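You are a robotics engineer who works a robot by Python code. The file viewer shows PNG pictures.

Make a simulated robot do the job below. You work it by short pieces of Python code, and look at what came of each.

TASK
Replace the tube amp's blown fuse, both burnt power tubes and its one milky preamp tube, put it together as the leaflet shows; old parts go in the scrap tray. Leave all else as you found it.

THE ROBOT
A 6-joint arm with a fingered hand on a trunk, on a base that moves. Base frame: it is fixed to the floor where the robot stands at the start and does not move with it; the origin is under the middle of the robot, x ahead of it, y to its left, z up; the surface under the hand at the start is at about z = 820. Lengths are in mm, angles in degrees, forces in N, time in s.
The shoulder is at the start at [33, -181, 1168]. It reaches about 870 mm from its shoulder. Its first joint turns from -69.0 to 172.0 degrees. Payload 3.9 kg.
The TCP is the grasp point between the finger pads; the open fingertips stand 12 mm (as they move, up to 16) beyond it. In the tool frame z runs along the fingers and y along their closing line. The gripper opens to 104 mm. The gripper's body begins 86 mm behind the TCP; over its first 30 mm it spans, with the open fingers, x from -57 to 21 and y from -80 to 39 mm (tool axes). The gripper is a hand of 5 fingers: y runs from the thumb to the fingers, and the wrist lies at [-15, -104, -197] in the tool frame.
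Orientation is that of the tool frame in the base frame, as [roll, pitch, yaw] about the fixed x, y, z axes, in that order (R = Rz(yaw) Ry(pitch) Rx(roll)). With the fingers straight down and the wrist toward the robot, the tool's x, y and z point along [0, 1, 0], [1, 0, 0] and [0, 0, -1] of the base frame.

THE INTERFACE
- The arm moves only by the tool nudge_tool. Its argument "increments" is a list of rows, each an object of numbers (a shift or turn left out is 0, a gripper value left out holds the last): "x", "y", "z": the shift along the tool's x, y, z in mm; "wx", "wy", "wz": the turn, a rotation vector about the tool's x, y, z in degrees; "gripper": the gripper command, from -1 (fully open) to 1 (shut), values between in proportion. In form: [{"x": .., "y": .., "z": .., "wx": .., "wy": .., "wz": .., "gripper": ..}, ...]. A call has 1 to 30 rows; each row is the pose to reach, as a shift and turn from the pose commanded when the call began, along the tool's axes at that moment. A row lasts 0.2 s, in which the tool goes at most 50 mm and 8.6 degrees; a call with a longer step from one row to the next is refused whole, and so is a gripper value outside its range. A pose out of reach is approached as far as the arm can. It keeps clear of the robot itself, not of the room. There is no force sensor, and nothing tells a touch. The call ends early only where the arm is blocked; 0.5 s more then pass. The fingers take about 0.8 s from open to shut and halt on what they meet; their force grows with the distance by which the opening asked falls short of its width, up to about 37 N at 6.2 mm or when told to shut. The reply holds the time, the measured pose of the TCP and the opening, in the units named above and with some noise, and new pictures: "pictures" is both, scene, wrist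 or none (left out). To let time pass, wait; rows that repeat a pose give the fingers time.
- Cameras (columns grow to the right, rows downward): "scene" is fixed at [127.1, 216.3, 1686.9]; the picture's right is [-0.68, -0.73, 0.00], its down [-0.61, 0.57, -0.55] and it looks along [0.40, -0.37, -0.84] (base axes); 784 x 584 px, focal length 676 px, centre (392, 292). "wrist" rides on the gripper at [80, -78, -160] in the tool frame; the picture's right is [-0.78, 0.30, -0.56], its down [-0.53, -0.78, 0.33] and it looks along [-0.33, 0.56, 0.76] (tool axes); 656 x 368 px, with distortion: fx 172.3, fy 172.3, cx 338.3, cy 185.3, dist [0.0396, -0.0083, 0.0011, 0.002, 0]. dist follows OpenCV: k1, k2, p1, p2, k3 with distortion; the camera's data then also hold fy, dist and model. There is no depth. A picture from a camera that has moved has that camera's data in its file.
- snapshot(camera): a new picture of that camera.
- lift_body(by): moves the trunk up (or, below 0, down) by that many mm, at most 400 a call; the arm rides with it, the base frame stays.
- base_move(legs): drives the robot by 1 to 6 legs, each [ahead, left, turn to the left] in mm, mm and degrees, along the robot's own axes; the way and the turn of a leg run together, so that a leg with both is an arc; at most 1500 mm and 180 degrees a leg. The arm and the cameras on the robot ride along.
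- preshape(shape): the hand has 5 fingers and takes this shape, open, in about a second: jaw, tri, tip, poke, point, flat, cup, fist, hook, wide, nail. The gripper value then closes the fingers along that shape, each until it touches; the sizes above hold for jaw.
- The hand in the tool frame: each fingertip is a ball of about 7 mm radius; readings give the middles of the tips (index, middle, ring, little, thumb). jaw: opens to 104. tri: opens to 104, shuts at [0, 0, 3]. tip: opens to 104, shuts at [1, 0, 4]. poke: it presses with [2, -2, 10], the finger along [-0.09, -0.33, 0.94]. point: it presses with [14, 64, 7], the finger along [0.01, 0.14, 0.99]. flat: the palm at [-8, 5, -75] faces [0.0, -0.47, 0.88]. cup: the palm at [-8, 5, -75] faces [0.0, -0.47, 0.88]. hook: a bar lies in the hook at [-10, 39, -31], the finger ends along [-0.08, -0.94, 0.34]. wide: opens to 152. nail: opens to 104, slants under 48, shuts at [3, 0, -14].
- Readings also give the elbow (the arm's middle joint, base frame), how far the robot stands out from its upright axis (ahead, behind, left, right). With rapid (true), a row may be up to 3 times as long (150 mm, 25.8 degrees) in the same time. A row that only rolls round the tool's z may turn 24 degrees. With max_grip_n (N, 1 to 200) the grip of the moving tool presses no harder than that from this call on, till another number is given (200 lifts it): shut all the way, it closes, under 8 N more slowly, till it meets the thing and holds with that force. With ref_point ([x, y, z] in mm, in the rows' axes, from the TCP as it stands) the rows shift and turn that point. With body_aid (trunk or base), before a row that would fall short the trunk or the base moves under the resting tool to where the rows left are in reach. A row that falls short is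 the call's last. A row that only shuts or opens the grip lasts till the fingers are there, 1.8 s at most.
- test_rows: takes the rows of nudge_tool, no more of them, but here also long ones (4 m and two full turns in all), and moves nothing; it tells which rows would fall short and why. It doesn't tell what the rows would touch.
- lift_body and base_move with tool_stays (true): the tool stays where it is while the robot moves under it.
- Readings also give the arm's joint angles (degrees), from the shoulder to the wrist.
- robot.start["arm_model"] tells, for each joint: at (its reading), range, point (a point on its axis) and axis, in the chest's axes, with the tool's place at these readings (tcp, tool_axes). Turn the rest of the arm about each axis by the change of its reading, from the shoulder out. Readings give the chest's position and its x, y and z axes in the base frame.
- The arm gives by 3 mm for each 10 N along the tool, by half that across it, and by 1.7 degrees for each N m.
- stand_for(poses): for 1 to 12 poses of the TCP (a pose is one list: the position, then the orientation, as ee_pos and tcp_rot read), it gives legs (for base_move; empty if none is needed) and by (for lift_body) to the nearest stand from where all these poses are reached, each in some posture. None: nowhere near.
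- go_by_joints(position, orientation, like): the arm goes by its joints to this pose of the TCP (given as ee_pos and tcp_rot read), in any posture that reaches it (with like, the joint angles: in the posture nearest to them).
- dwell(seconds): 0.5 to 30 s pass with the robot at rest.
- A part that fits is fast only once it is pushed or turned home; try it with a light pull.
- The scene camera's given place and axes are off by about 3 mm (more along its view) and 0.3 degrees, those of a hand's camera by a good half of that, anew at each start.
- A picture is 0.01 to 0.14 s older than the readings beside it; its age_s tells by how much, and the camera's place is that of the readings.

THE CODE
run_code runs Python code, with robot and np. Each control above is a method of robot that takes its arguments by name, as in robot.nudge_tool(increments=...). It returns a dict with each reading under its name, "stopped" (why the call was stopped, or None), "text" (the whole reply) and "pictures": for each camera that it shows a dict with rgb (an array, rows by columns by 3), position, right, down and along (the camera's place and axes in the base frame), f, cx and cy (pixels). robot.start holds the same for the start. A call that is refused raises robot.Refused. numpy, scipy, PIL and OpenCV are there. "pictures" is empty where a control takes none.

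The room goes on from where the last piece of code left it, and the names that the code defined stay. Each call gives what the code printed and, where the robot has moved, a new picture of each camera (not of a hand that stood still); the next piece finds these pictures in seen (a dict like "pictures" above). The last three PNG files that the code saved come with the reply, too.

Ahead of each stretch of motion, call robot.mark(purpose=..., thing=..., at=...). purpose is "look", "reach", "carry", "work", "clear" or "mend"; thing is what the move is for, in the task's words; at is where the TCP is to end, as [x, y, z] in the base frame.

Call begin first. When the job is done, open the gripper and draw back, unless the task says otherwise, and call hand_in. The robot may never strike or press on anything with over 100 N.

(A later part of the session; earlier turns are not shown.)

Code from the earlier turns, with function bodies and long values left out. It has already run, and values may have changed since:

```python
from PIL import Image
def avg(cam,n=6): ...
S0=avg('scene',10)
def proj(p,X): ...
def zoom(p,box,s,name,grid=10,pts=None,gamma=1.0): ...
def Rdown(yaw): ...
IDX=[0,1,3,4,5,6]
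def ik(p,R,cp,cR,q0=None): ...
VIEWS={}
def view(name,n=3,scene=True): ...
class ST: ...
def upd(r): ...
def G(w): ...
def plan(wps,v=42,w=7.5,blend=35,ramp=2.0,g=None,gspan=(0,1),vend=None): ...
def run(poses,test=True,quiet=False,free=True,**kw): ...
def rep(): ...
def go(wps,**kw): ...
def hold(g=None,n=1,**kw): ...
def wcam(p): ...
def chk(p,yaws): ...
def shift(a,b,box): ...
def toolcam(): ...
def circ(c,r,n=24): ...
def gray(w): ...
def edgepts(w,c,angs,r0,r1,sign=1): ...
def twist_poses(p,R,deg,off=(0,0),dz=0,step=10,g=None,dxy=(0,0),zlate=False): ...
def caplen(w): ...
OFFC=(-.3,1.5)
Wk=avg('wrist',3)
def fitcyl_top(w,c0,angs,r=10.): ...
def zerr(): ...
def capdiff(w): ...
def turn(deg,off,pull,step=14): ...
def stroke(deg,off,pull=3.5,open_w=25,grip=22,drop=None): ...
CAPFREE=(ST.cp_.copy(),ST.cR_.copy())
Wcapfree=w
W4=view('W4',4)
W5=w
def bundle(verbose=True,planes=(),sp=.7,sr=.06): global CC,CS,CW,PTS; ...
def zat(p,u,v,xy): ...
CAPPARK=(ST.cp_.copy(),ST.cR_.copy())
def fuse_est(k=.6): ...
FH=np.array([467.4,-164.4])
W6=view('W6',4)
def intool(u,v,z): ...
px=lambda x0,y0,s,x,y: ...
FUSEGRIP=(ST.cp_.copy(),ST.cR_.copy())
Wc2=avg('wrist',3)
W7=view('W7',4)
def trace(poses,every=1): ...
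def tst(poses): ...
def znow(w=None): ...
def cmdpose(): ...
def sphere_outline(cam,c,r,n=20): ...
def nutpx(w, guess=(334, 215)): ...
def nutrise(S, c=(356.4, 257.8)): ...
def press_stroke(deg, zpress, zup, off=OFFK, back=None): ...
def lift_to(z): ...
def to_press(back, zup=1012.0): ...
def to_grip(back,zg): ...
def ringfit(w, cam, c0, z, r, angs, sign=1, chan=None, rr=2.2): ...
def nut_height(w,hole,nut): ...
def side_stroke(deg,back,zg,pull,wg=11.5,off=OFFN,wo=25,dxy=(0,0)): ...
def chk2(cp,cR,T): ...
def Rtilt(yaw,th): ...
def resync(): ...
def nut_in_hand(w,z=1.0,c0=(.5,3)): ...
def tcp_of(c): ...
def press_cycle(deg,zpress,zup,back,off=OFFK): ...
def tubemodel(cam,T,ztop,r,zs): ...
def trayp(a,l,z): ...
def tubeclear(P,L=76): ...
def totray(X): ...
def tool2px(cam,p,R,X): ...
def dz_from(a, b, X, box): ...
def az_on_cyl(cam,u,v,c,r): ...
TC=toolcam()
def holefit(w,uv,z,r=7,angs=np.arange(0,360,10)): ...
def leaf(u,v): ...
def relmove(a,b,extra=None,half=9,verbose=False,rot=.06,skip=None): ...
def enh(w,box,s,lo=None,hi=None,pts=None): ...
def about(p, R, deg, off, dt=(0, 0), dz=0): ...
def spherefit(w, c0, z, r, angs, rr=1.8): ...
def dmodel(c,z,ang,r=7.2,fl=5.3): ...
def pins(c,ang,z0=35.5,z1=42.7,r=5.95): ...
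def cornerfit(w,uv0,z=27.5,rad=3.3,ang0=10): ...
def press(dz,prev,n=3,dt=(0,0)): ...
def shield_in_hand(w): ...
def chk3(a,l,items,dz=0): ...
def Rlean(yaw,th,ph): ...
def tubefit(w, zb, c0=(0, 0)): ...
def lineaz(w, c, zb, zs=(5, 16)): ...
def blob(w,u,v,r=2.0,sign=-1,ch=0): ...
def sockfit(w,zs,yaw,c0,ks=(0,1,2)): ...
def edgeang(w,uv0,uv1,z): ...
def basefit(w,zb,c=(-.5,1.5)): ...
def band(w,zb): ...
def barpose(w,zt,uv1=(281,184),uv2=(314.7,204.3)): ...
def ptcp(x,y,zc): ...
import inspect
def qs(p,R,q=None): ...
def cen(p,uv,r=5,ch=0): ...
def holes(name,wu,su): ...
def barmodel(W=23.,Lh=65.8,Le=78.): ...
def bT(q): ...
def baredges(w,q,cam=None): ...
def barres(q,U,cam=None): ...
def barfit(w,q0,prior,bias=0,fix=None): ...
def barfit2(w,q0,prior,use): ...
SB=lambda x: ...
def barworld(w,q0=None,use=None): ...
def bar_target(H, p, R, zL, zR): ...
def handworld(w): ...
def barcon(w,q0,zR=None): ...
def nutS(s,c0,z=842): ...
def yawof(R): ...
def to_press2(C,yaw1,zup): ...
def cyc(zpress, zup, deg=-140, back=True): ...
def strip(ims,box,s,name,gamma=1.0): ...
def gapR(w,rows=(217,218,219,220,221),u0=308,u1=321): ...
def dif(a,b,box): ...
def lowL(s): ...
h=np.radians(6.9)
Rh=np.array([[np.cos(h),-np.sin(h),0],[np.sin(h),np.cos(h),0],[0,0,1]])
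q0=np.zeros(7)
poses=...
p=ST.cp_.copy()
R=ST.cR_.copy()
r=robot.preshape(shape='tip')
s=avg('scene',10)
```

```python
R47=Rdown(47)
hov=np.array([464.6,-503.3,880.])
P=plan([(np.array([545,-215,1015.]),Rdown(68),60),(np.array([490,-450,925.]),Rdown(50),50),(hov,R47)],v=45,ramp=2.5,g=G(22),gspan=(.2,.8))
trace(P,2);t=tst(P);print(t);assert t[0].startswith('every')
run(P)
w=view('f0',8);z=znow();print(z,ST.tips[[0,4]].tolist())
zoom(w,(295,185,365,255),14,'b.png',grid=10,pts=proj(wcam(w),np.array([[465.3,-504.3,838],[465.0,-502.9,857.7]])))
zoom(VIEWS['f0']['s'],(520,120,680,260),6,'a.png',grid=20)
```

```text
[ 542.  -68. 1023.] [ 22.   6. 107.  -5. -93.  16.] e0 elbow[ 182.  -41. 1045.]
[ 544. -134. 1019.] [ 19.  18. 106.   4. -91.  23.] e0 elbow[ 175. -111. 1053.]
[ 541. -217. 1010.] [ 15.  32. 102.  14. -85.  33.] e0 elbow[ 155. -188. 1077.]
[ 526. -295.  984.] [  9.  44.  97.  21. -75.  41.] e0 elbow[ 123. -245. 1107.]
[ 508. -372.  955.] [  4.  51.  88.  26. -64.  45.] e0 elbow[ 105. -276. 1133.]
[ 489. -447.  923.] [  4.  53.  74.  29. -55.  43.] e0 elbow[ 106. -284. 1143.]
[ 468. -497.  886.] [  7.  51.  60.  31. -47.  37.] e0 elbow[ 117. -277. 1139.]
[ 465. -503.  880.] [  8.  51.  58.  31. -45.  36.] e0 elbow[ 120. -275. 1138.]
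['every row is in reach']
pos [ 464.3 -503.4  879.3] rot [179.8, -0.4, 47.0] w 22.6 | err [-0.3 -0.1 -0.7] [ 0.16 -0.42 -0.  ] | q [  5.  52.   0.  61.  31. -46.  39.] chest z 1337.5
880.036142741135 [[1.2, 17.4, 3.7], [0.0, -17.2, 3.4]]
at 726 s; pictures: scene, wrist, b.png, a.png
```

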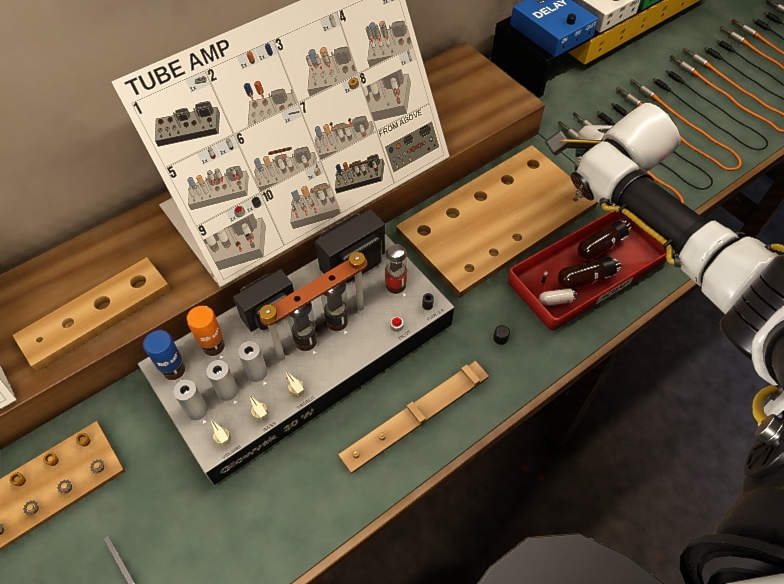

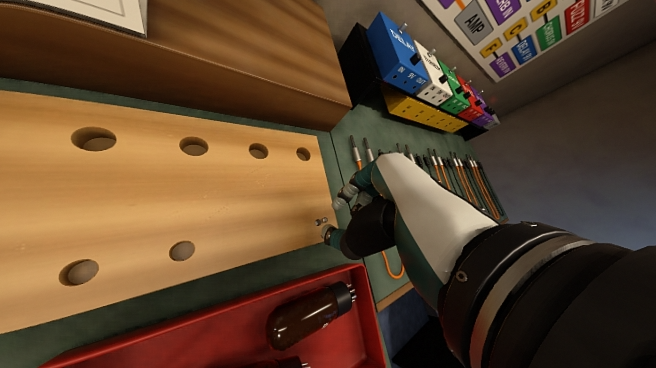

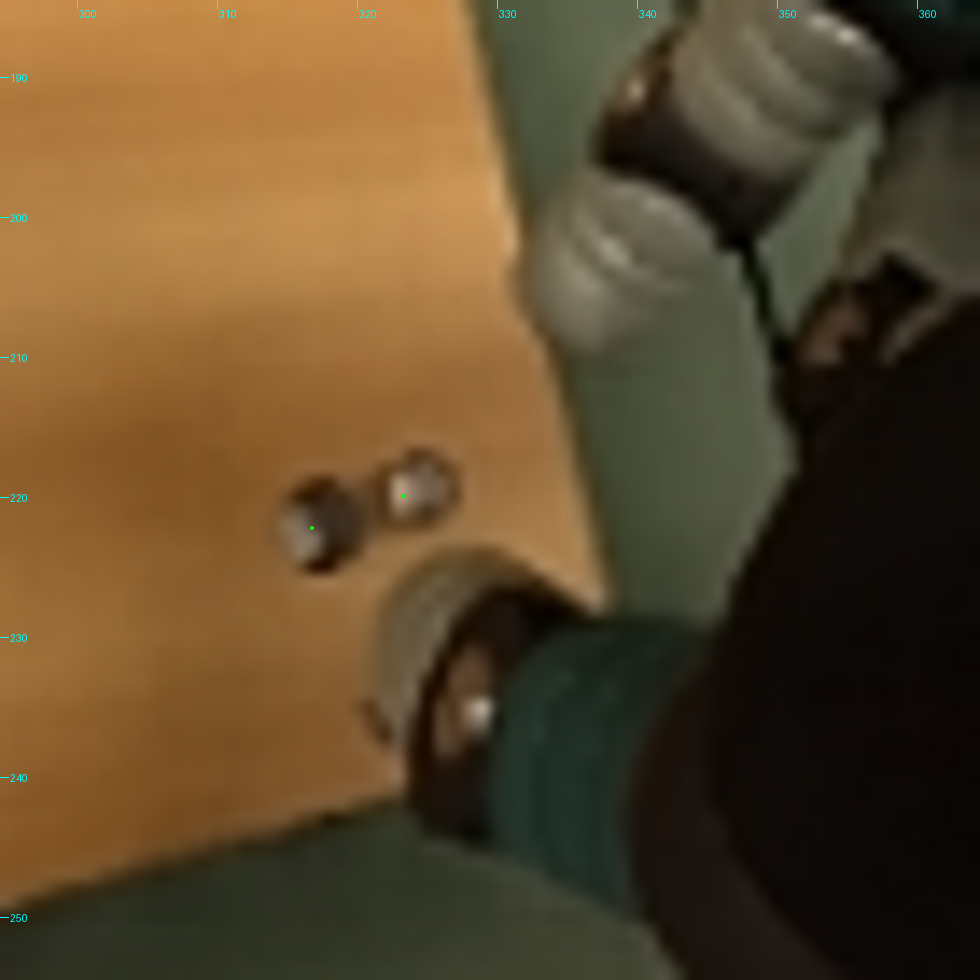

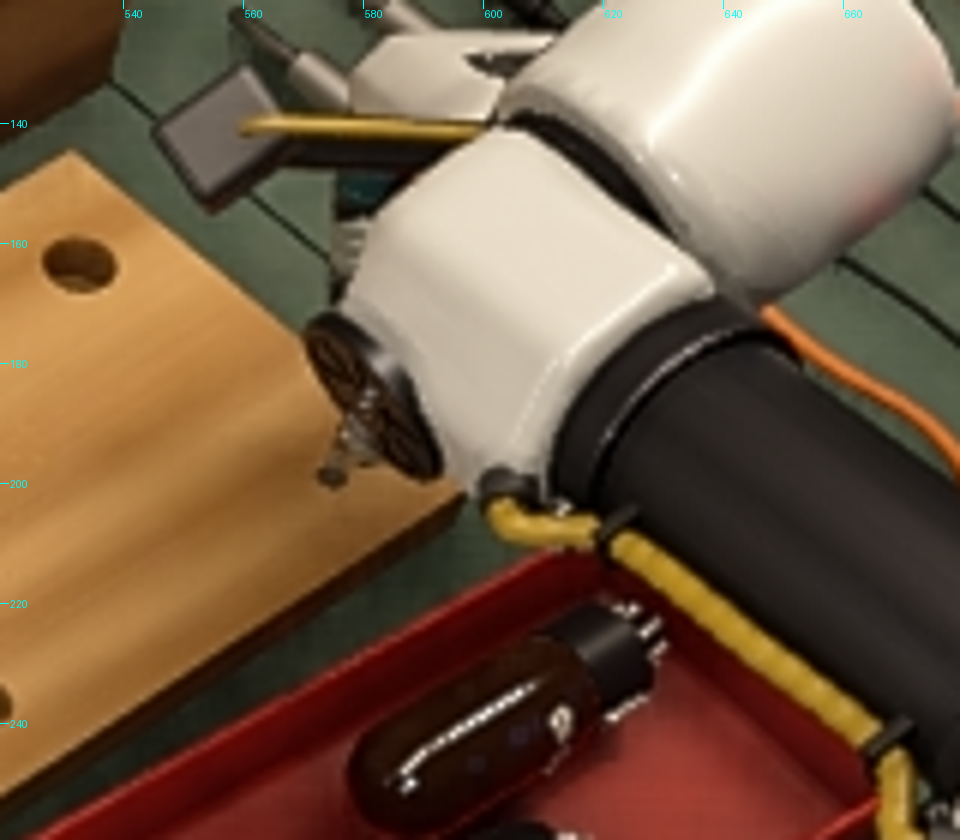

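```python
w=VIEWS['f0']['w'];z=880.0
top=intool(324.7,219.2,z-857.7);hole=intool(317.4,222.1,z-838);print(top,hole)
print('old fuse in W7',intool(332.7,215.3,-1.3),intool(321.5,222.3,29),'tips',proj(TC,ST.tips[[0,4]]))
aim=np.array([.7,0.1])
f=(top[:2]*.75+hole[:2]*.25)
tgt=ST.cp_+ST.cR_@np.r_[f-aim,0];tgt[2]=856.0;print(tgt)
go([(np.r_[tgt[:2],870],R47,4),(tgt,R47)],v=8,ramp=1.5,g=G(17),gspan=(0,.6))
w=view('f1',8);z=znow();print(z,ST.tips[[0,4]].tolist())
zoom(w,(305,190,360,245),17,'b.png',grid=5,pts=proj(TC,np.array([[aim[0],aim[1],z-857.7],[aim[0],aim[1],z-838]])),gamma=.8)
```

```text
[-0.1  1.  22.3] [-0.4  1.1 42. ]
old fuse in W7 [ 2.8 -0.6 -1.3] [-0.5 -1.7 29. ] tips [[336.3 203.5]
 [327.6 231. ]]
[ 464.7 -504.6  856. ]
pos [ 464.7 -504.5  855.4] rot [179.7, -0.2, 47.1] w 19.2 | err [ 0.02  0.07 -0.6 ] [-0.06 -0.36  0.1 ] | q [  9.  49.   0.  55.  29. -43.  35.] chest z 1337.5
855.032354530385 [[1.3, 14.9, 4.0], [-0.2, -15.9, 2.3]]
at 728 s; pictures: scene, wrist, b.png
```

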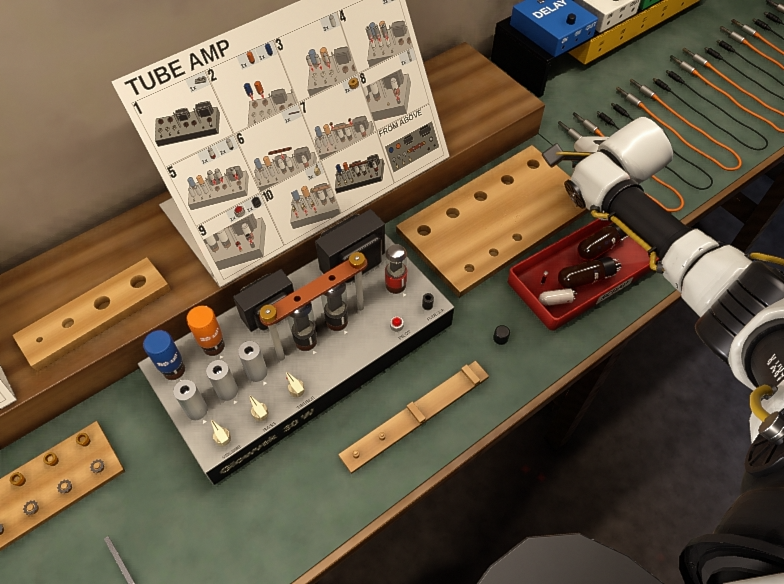

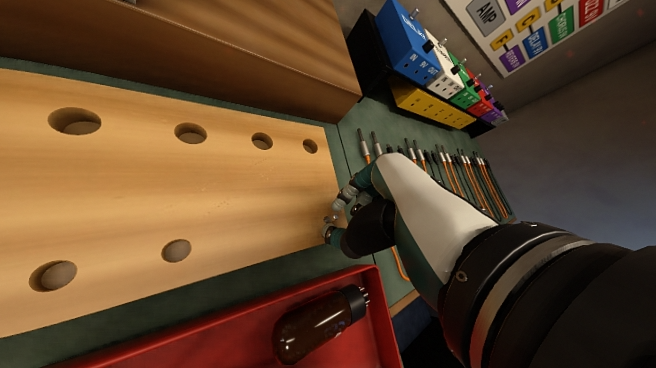

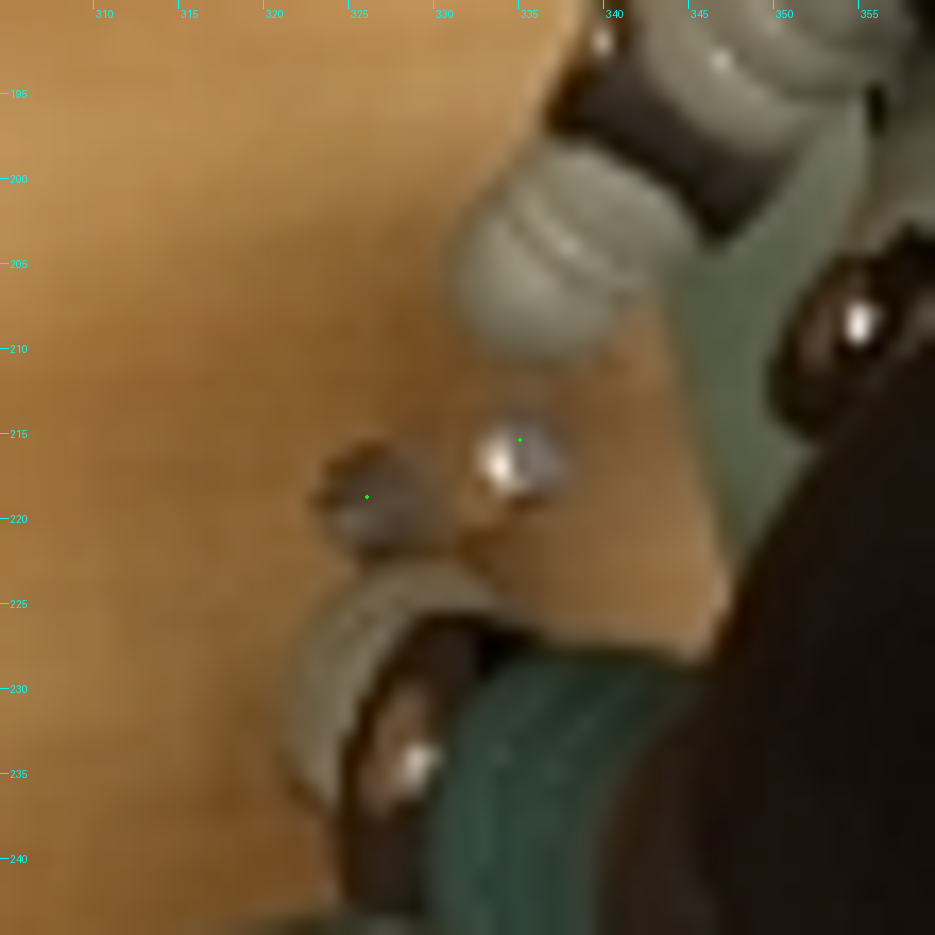

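```python
p=ST.cp_+ST.cR_@np.array([-.4,-.4,0])+[0,0,.9]
robot.mark(purpose='carry',thing='new fuse',at=[467.4,-164.4,905])
run([(p,R47,G(12))],quiet=True)
hold(1.0,max_grip_n=9)
wa=avg('wrist',6);print(ST.tips[[0,4]].tolist())
run([(p+[0,0,z],R47,None) for z in (2,7,15,24,28)])
w=view('f2',8);print(ST.tips[[0,4]].tolist())
strip([wa,w],(308,198,348,238),17,'b.png',.8)
```

```text
pos [ 464.4 -504.4  855.5] rot [179.8, -0.2, 47.0] w 6.6 | err [ 0.28  0.19 -1.4 ] [ 0.01 -0.28 -0.  ] | q [  9.  49.   0.  55.  29. -43.  35.] chest z 1337.5
[[0.8, 7.7, 2.7], [-0.2, -8.8, 2.9]]
pos [ 463.2 -503.4  883.2] rot [-179.7, -0.2, 47.0] w 4.0 | err [-0.92  1.19 -1.7 ] [0.35 0.08 0.  ] | q [  5.  53.   0.  62.  32. -47.  38.] chest z 1337.5
[[0.5, 7.1, 2.6], [-0.3, -6.7, 1.7]]
at 731 s; pictures: scene, wrist, b.png
```

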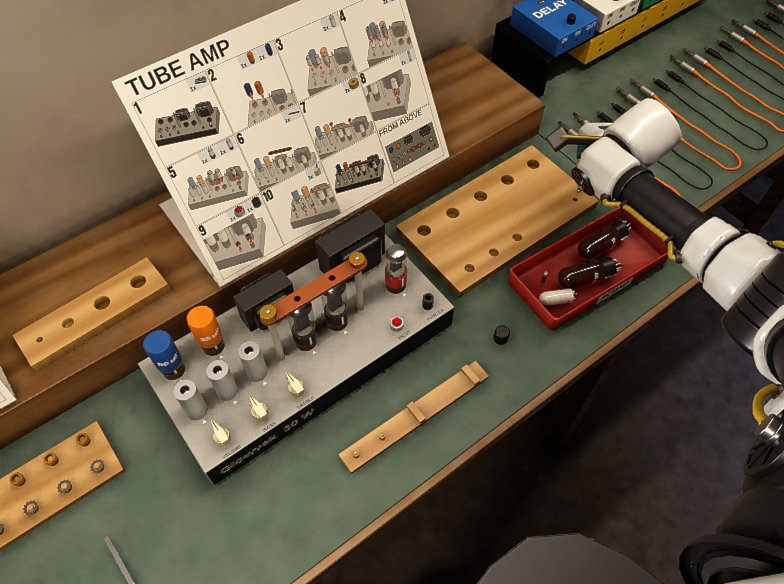

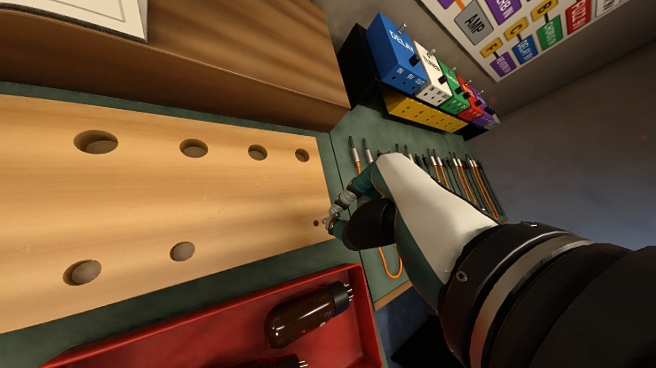

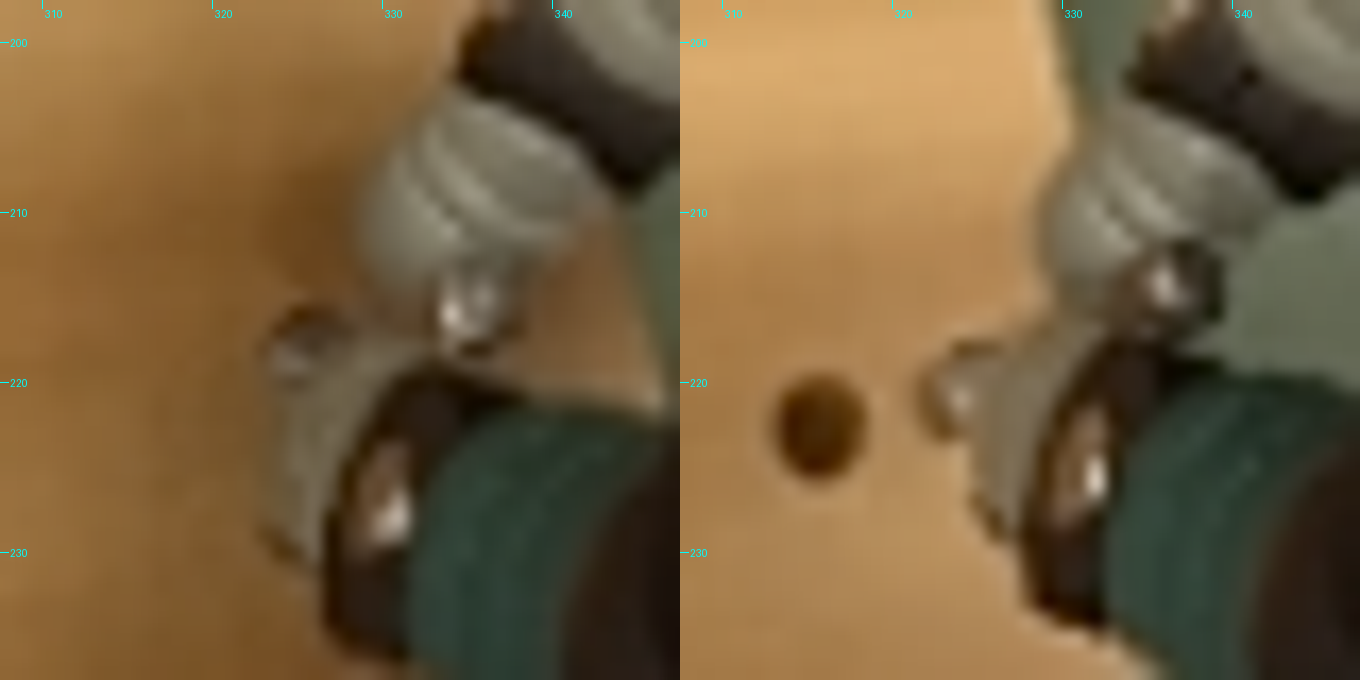

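```python
ft=intool(336.3,214.3,-3);fb=intool(324.2,220.6,27.5);print(ft,fb)
hov=np.r_[FH-(R47@fb)[:2],933.];print(hov)
P=plan([(np.array([470,-440,910.]),R47,40),(np.array([468,-230,945.]),R47,40),(hov,R47)],v=40,ramp=3)
trace(P,2);t=tst(P);print(t);assert t[0].startswith('every')
run(P)
w=view('f3',10);z=znow();print(z,ST.tips[[0,4]].tolist())
enh(w,(302,200,348,238),22).save('b.png')
zoom(VIEWS['f3']['s'],(400,250,470,320),14,'a.png',grid=10,gamma=.7)
```

```text
[-0.1  1.9 -3. ] [-2.4  1.4 27.5]
[ 468.  -161.7  933. ]
[ 465. -498.  887.] [  5.  52.  62.  31. -47.  39.] e0 elbow[ 111. -283. 1140.]
[ 469. -449.  906.] [ -2.  54.  77.  27. -54.  51.] e0 elbow[  87. -291. 1142.]
[ 469. -373.  921.] [ -6.  51.  92.  19. -64.  60.] e0 elbow[  72. -284. 1129.]
[ 469. -297.  934.] [ -3.  42. 102.  10. -76.  61.] e0 elbow[  73. -247. 1091.]
[ 468. -221.  942.] [  1.  27. 108.  -3. -86.  55.] e0 elbow[  86. -173. 1044.]
[ 468. -169.  934.] [  4.  15. 108. -14. -88.  50.] e0 elbow[  92. -106. 1021.]
[ 468. -162.  933.] [  4.  13. 108. -15. -88.  49.] e0 elbow[  93.  -97. 1019.]
['every row is in reach']
pos [ 468.2 -160.9  933.1] rot [-179.9, 0.0, 47.0] w 2.1 | err [0.17 0.82 0.1 ] [0.07 0.07 0.  ] | q [  4.  13.   0. 108. -16. -88.  49.] chest z 1338.6
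932.8535536052345 [[0.5, 7.1, 2.6], [1.3, -6.7, 3.0]]
at 734 s; pictures: scene, wrist, b.png, a.png
```

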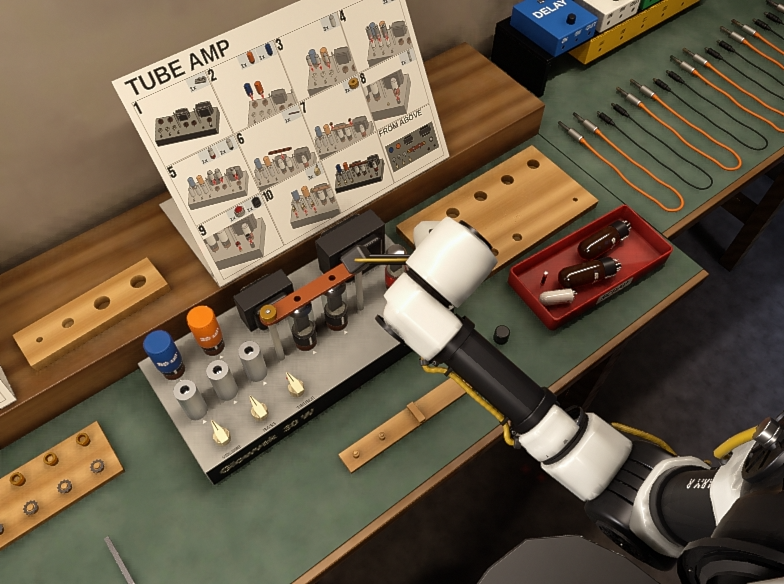

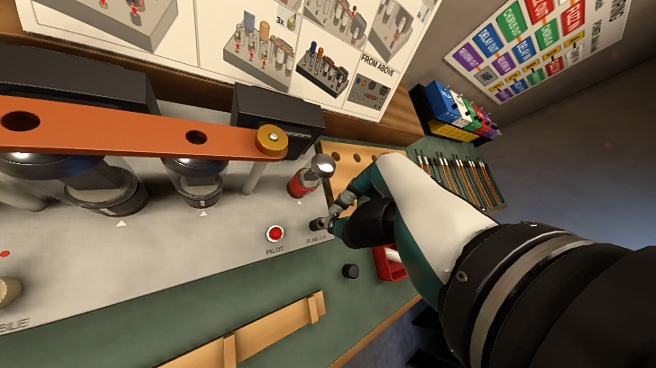

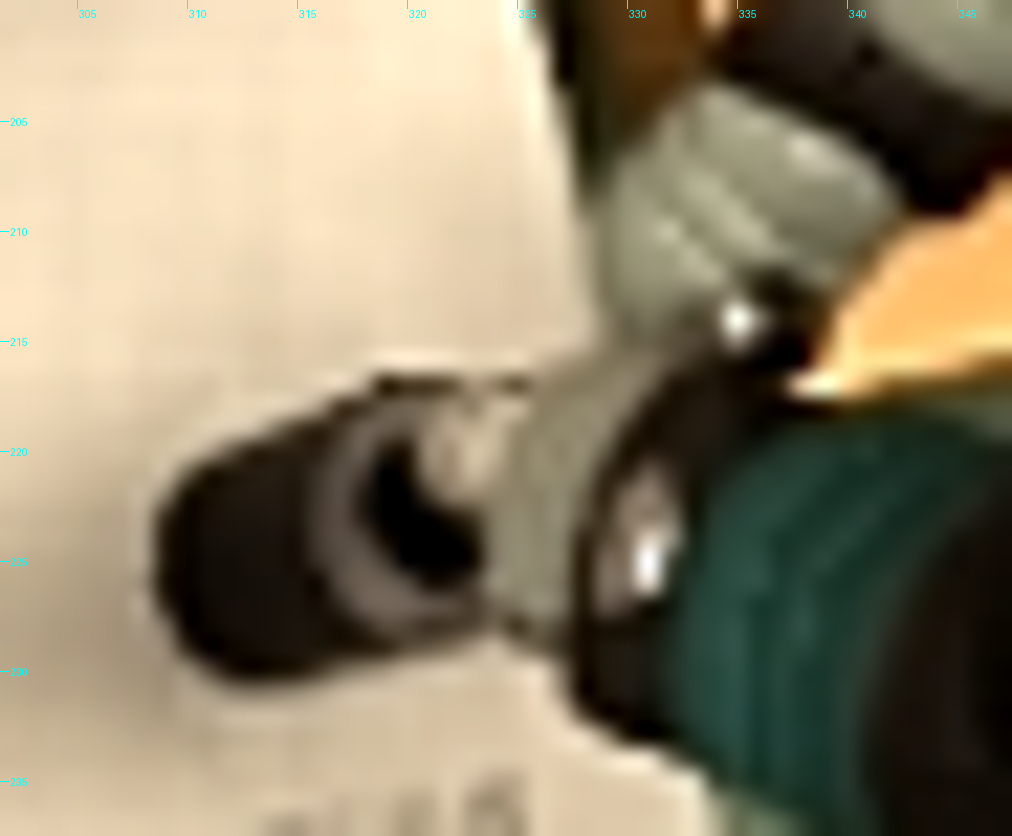

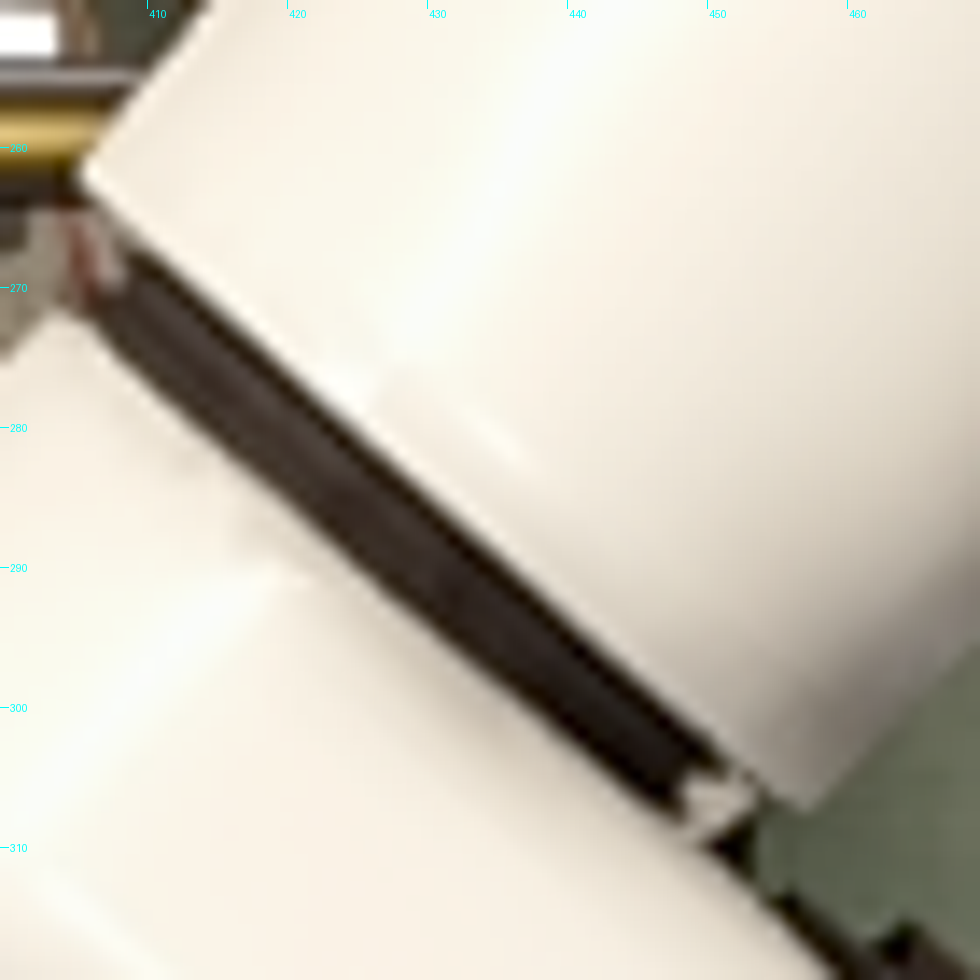

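```python
w=VIEWS['f3']['w'];z=932.9
hf=ringfit(w,TC,intool(321,222.7,z-895)[:2],z-895,4.0,range(-80,100,10),chan=(1,1,1),sign=1,rr=1.5);print(hf,proj(TC,np.r_[hf[0],z-895]))
ho=ringfit(w,TC,intool(313.5,225.3,z-873.6)[:2],z-873.6,7.0,range(-110,70,10),chan=(1,1,1),sign=1,rr=2);print(ho)
for zb in (28.5,30):
    fbf=ringfit(w,TC,intool(322.8,219.7,zb)[:2],zb,3.0,range(-100,30,10),chan=(1,1,1),sign=-1,rr=1.2);print(zb,fbf,proj(TC,np.r_[fbf[0],zb]))
print('top',intool(335.5,214,-2.5))
th=np.radians(np.arange(0,360,20));cir=lambda c,r,z:np.c_[c[0]+r*np.cos(th),c[1]+r*np.sin(th),z+0*th]
enh(w,(306,208,340,236),30,pts=proj(TC,np.r_[cir(hf[0],4,z-895),cir(fbf[0],3,zb)])).save('b.png')
```

```text
(array([-3.4,  1.5]), np.float64(0.0668333265858454), np.float64(-0.016255666663148594)) [320.9 222.3]
(array([-3.,  1.]), np.float64(0.1022531623603995), np.float64(0.054483777022457325))
28.5 (array([-0.7,  0.7]), np.float64(0.14415531229651046), np.float64(-0.03282658959260587)) [322.6 220.6]
30 (array([-1.4,  1.3]), np.float64(0.14861755725500148), np.float64(-0.019200902868066194)) [322.5 220.6]
top [ 0.7  1.9 -2.5]
at 734 s; pictures: b.png
```

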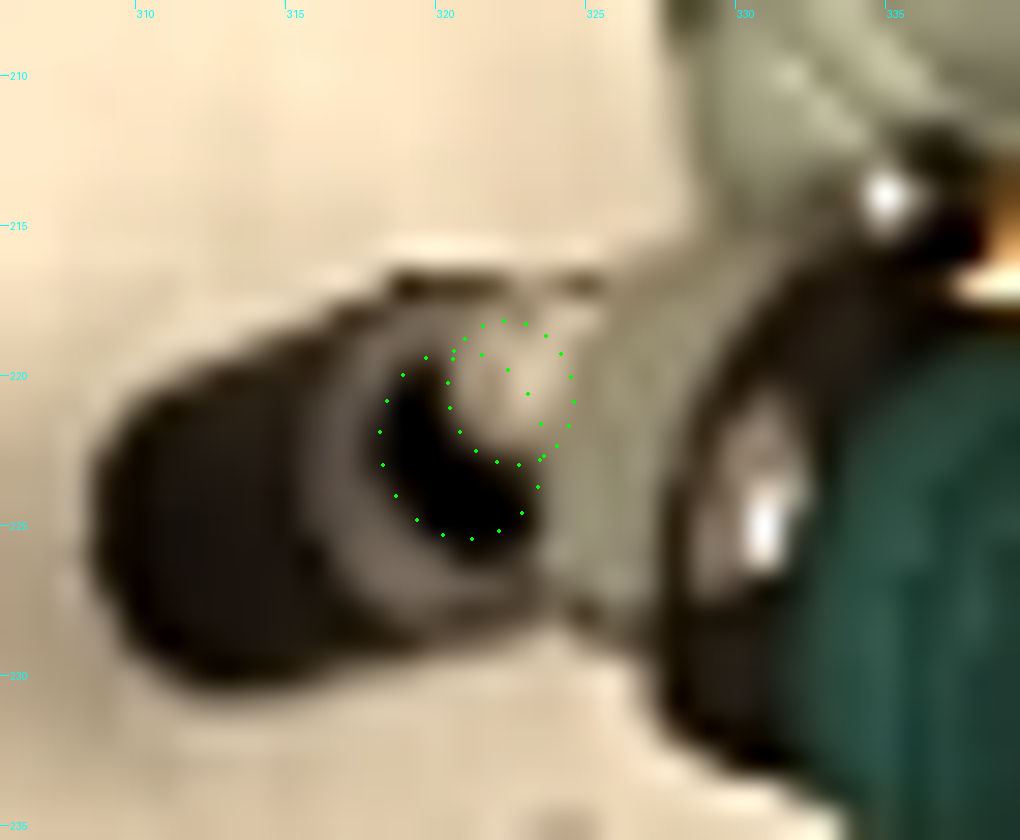

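```python
p=ST.cp_+R47@np.array([-2.0,0,0]);w0=w
run([(ST.cp_+(p-ST.cp_)*.6+[0,0,-1.2],R47,None),(p+[0,0,-4],R47,None),(p+[0,0,-7.5],R47,None),(p+[0,0,-10.5],R47,None),(p+[0,0,-12.5],R47,None)])
w=view('f4',10,scene=False);z=znow();print(z,ST.tips[[0,4]].tolist(),relmove(w0,w,rot=.3))
a=enh(w0,(306,204,346,236),18);b=enh(w,(306,204,346,236),18);o=Image.new('RGB',(a.width*2,a.height));o.paste(a,(0,0));o.paste(b,(a.width,0));o.save('b.png')
```

```text
pos [ 466.7 -161.5  920.9] rot [-179.9, 0.0, 47.0] w 2.1 | err [0.03 1.68 0.4 ] [0.07 0.07 0.  ] | q [  3.  13.   0. 107. -16. -86.  50.] chest z 1338.6
920.5266125434198 [[1.1, 7.1, 3.3], [1.3, -6.7, 3.0]] [ -1.9  -1.8 -11.7  -0.1  -0.2   0.2]
at 735 s; pictures: scene, wrist, b.png
```

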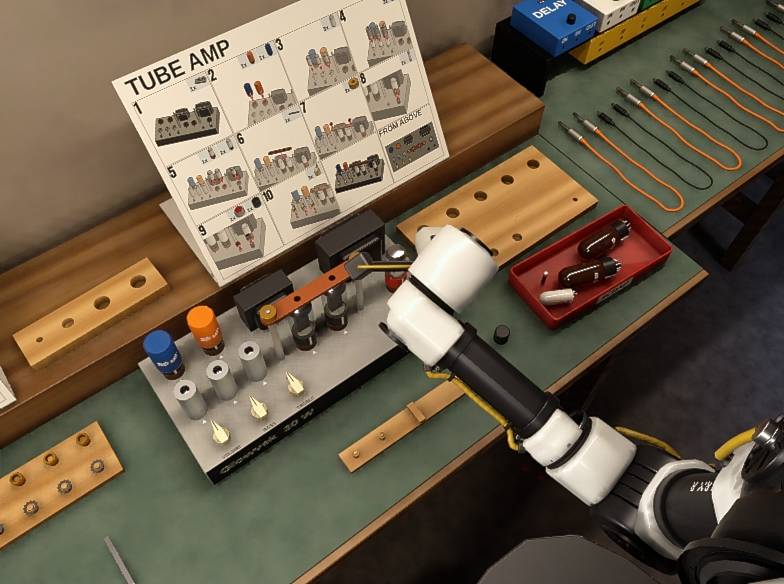

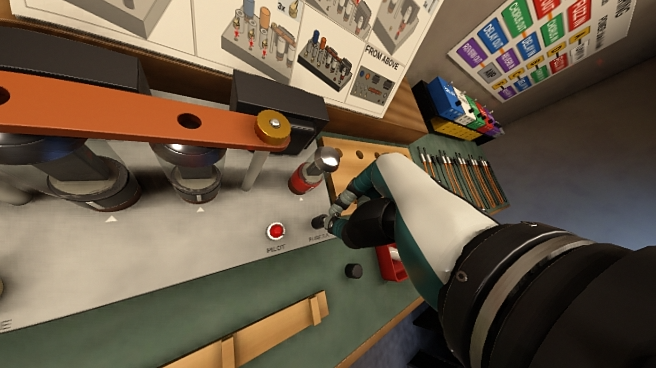

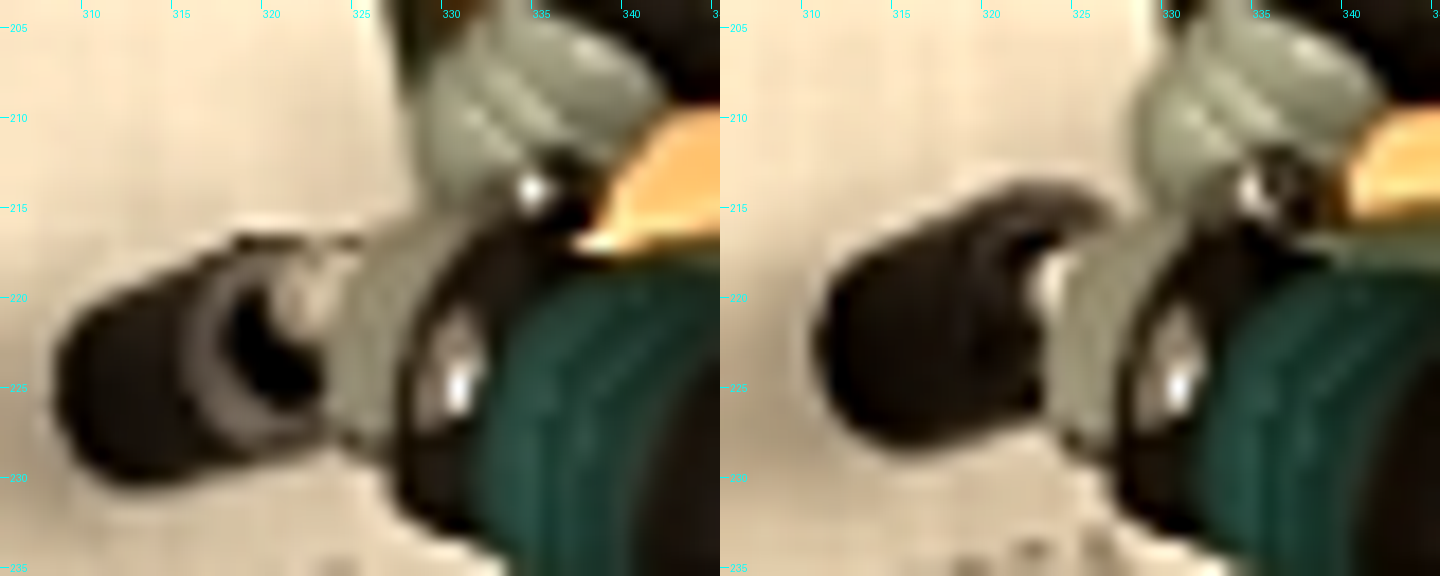

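```python
p=ST.cp_.copy();d=R47@np.array([-.8,.3,0]);d[2]=904.6-p[2]
run([(p+d*f,R47,None) for f in (.15,.42,.7,.9,1)])
w0=w;w=view('f5',8,scene=False);print(znow(),ST.tips[[0,4]].tolist(),relmove(w0,w,rot=.3))
robot.mark(purpose='clear',thing='new fuse',at=(ST.cp_+[0,0,25]).tolist())
p=ST.cp_.copy()
run([(p,R47,G(10)),(p,R47,G(18)),(p+[0,0,4],R47,G(20)),(p+[0,0,12],R47,None),(p+[0,0,17],R47,None)])
w2=view('f6',10,scene=False);print(znow(),relmove(W6,w2,rot=.5))
strip([w,w2,W6],(302,200,348,240),10,'b.png',.7)
```

```text
pos [ 466.4 -162.9  905.1] rot [180.0, -0.1, 47.0] w 2.1 | err [0.06 1.07 0.5 ] [ 0.07 -0.07  0.  ] | q [  2.  13.   0. 105. -16. -83.  51.] chest z 1338.6
904.9969764189611 [[1.1, 7.1, 3.3], [1.3, -6.7, 3.0]] [ -0.1  -0.8 -14.8   0.1  -0.2   0.1]
pos [ 466.7 -162.8  920.1] rot [-179.8, 0.0, 47.0] w 19.8 | err [ 0.36  1.17 -1.5 ] [0.14 0.15 0.  ] | q [  3.  13.   0. 107. -15. -86.  50.] chest z 1338.6
920.5987885448126 [-2.   2.2  1.2 -0.2 -0.   1.7]
at 739 s; pictures: scene, wrist, b.png
```

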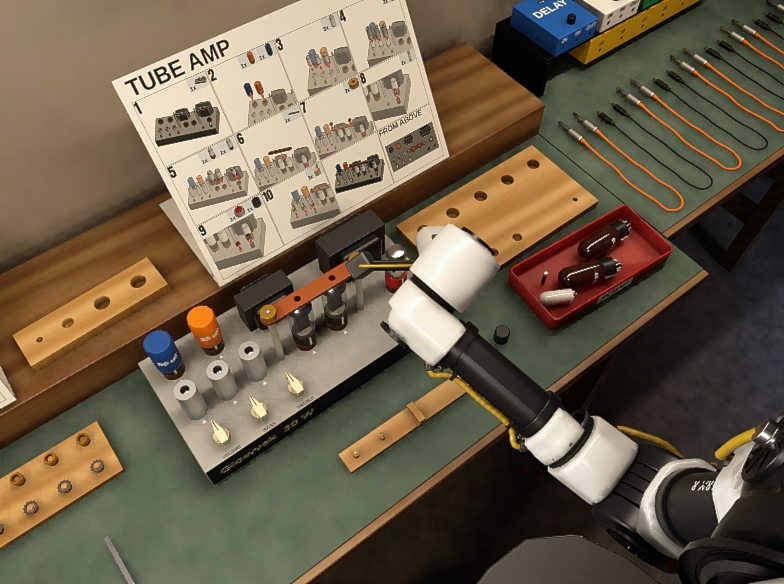

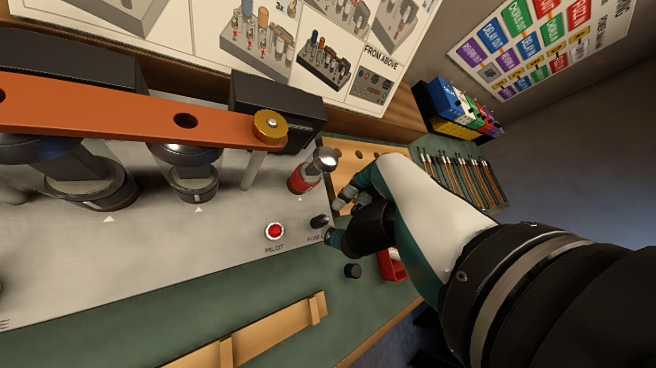

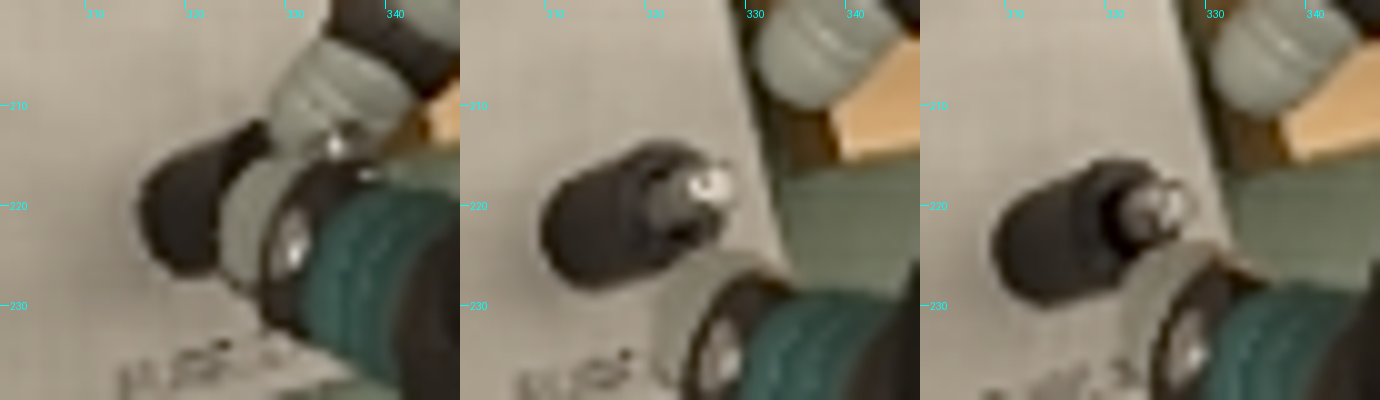

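```python
R54=Rdown(54)
s=avg('scene',8);print('cap moved since parked',shift(VIEWS['bar0']['s'],s,(490,322,514,348)))
hov=CAPPARK[0]+[0,0,36]
P=plan([(np.array([430,-188,925.]),Rdown(50),30),(hov,R54)],v=35,ramp=2.2)
trace(P);t=tst(P);print(t);assert t[0].startswith('every')
robot.mark(purpose='reach',thing='fuse cap',at=(CAPPARK[0]+[0,0,3.5]).tolist())
run(P)
r=robot.preshape(shape='tri');upd(r);ST.g=-1.
w=view('c0',8);z=znow();print(z)
zoom(VIEWS['c0']['s'],(400,270,460,330),14,'a.png',grid=10,gamma=.7)
enh(w,(298,196,348,246),18).save('b.png')
strip([Wcapfree,W4,W5,Wk],(305,190,355,240),7,'c.png',.7)
```

```text
cap moved since parked [0.1599999964237213, -0.009999999776482582]
[ 459. -169.  922.] [  1.  15. 108. -14. -86.  51.] e0 elbow[  79. -108. 1021.]
[ 440. -182.  923.] [ -3.  19. 112. -10. -85.  52.] e0 elbow[  56. -136. 1026.]
[ 415. -199.  909.] [-11.  25. 115.  -5. -81.  56.] e0 elbow[  23. -172. 1040.]
[ 395. -214.  888.] [-17.  29. 114.  -3. -74.  60.] e0 elbow[  -4. -197. 1056.]
[ 380. -224.  873.] [-21.  32. 114.  -2. -69.  62.] e0 elbow[ -21. -213. 1068.]
[ 375. -228.  868.] [-23.  33. 113.  -2. -68.  63.] e0 elbow[ -26. -217. 1073.]
['every row is in reach']
pos [ 374.7 -229.1  866.8] rot [-179.9, -0.3, 54.0] w 19.8 | err [-0.3 -1.1 -0.7] [ 0.3 -0.1  0. ] | q [-23.  33.   0. 114.  -2. -68.  63.] chest z 1337.8
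867.8576225161582
at 741 s; pictures: scene, wrist, a.png, b.png, c.png
```

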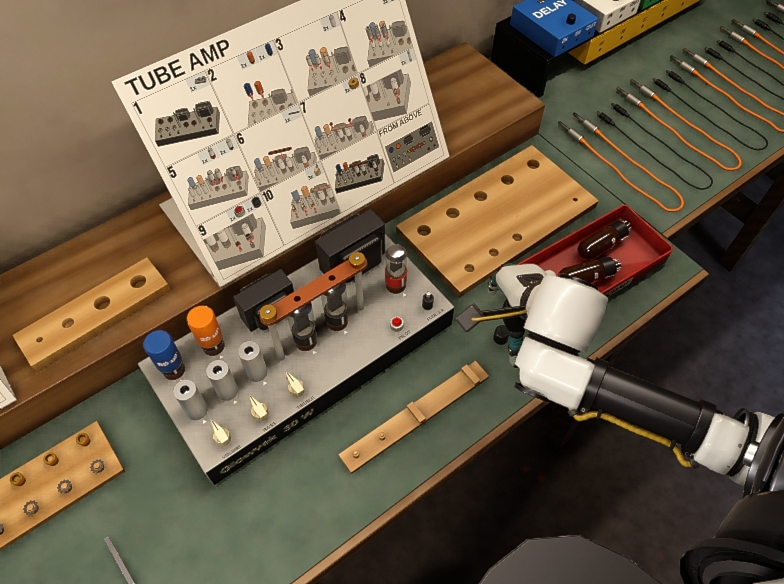

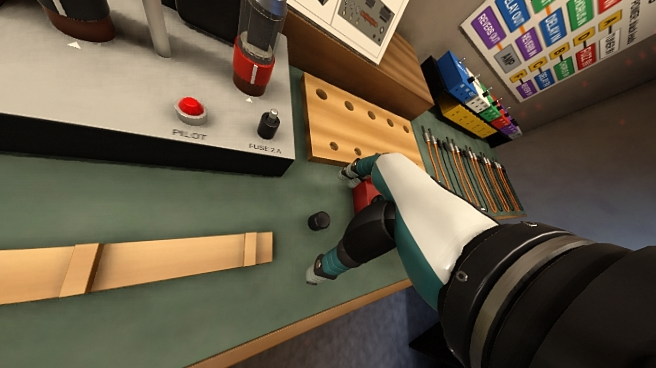

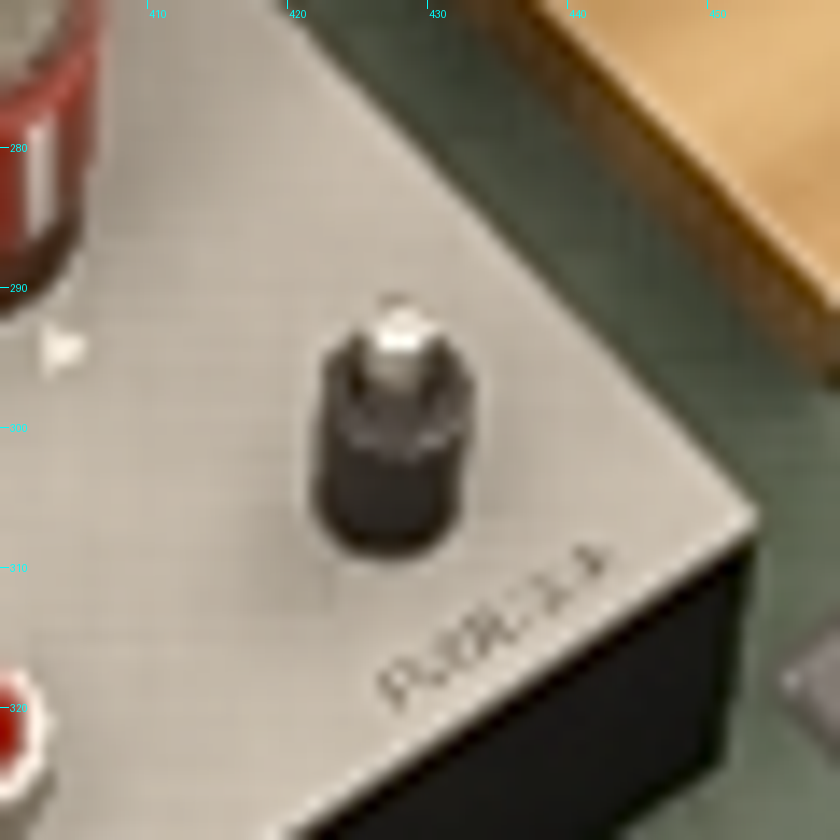

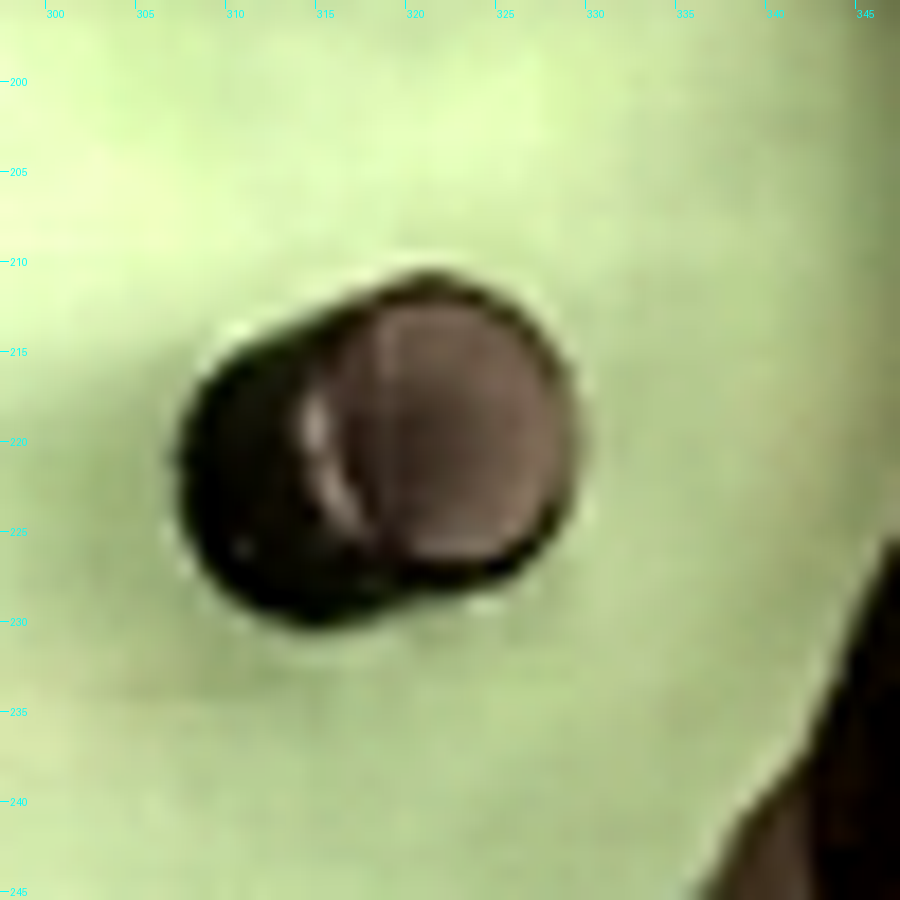

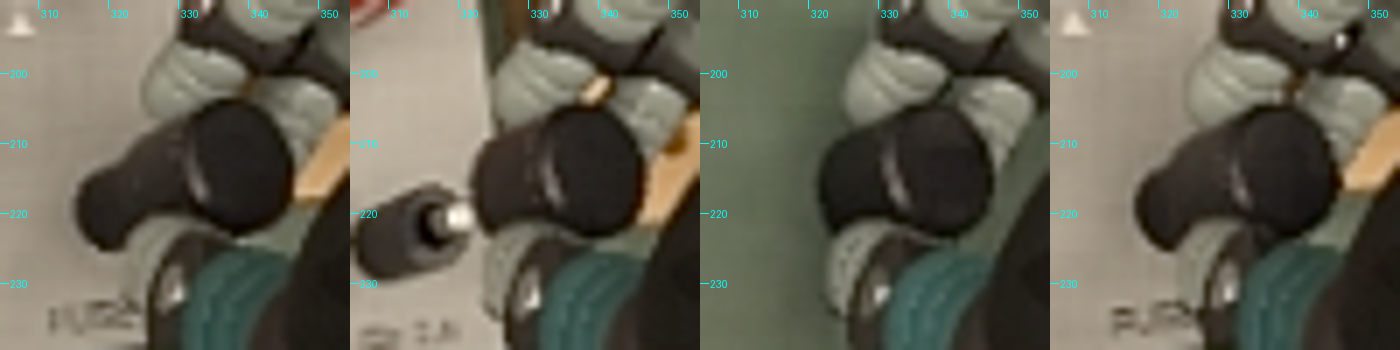

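```python
w=VIEWS['c0']['w'];z=867.8
ct=ringfit(w,TC,intool(321.9,219.4,z-841)[:2],z-841,10,range(60,300,10),chan=(0,1,0),sign=1,rr=2);print(ct)
cb=ringfit(w,TC,intool(314.5,222.3,z-821)[:2],z-821,10,range(-110,60,10),chan=(0,1,0),sign=1,rr=2);print(cb)
def cap_in_hand(w,zt=-7.,c0=(0,2)):
    a=ringfit(w,TC,c0,zt,10,range(100,290,8),chan=(1,1,1),sign=1,rr=2.2)
    b=ringfit(w,TC,c0,zt+19.5,10,range(-20,70,6),chan=(1,1,1),sign=1,rr=2.2)
    return a,b
for nm,im in (('W4',W4),('Wcapfree',Wcapfree),('Wk',Wk)): print(nm,cap_in_hand(im))
c=(ct[0]+cb[0])/2
tgt=ST.cp_+ST.cR_@np.r_[c-np.array(OFFC),0];tgt[2]=834.6;print(tgt)
assert np.linalg.norm((tgt-CAPPARK[0])[:2])<3
go([(np.r_[tgt[:2],855],R54,6),(tgt,R54)],v=9,g=G(28),gspan=(0,.65))
w=view('c1',6,scene=False);z=znow();print(z,ST.tips[[0,1,4]].tolist())
print(ringfit(w,TC,(0,2),z-841,10,range(90,290,10),chan=(0,1,0),sign=1,rr=2.5))
enh(w,(308,190,358,240),18).save('b.png')
```

```text
(array([-0.1,  1.5]), np.float64(0.24663558797900542), np.float64(0.20043046341276227))
(array([1.8, 0.8]), np.float64(0.09725099366421297), np.float64(0.06328042739807671))
W4 ((array([-1.9,  2. ]), np.float64(0.19560033836809954), np.float64(0.15252686175967334)), (array([-0.1,  2.6]), np.float64(0.1410734234343458), np.float64(0.02023492103425717)))
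Wcapfree ((array([-1.3,  2.5]), np.float64(0.19234416198787052), np.float64(0.09962778936269068)), (array([0.1, 3.3]), np.float64(0.19606193250213622), np.float64(-0.08917178552547966)))
Wk ((array([-0.4,  1.6]), np.float64(0.2406782842775188), np.float64(0.004307785280088794)), (array([0.7, 2.2]), np.float64(0.13296393066596757), np.float64(-0.0414615692385123)))
[ 375.4 -226.8  834.6]
pos [ 374.7 -227.2  835.2] rot [-179.9, -0.2, 54.0] w 27.7 | err [-0.7  -0.36  0.6 ] [ 0.22 -0.04  0.  ] | q [-21.  28.   0. 108.  -5. -64.  61.] chest z 1337.8
835.4913229131848 [[9.0, 21.6, 4.3], [-9.1, 20.5, 4.9], [0.8, -22.4, 3.3]]
(array([-0.8,  1.7]), np.float64(0.32449356935953855), np.float64(0.1378361578468983))
at 743 s; pictures: scene, wrist, b.png
```

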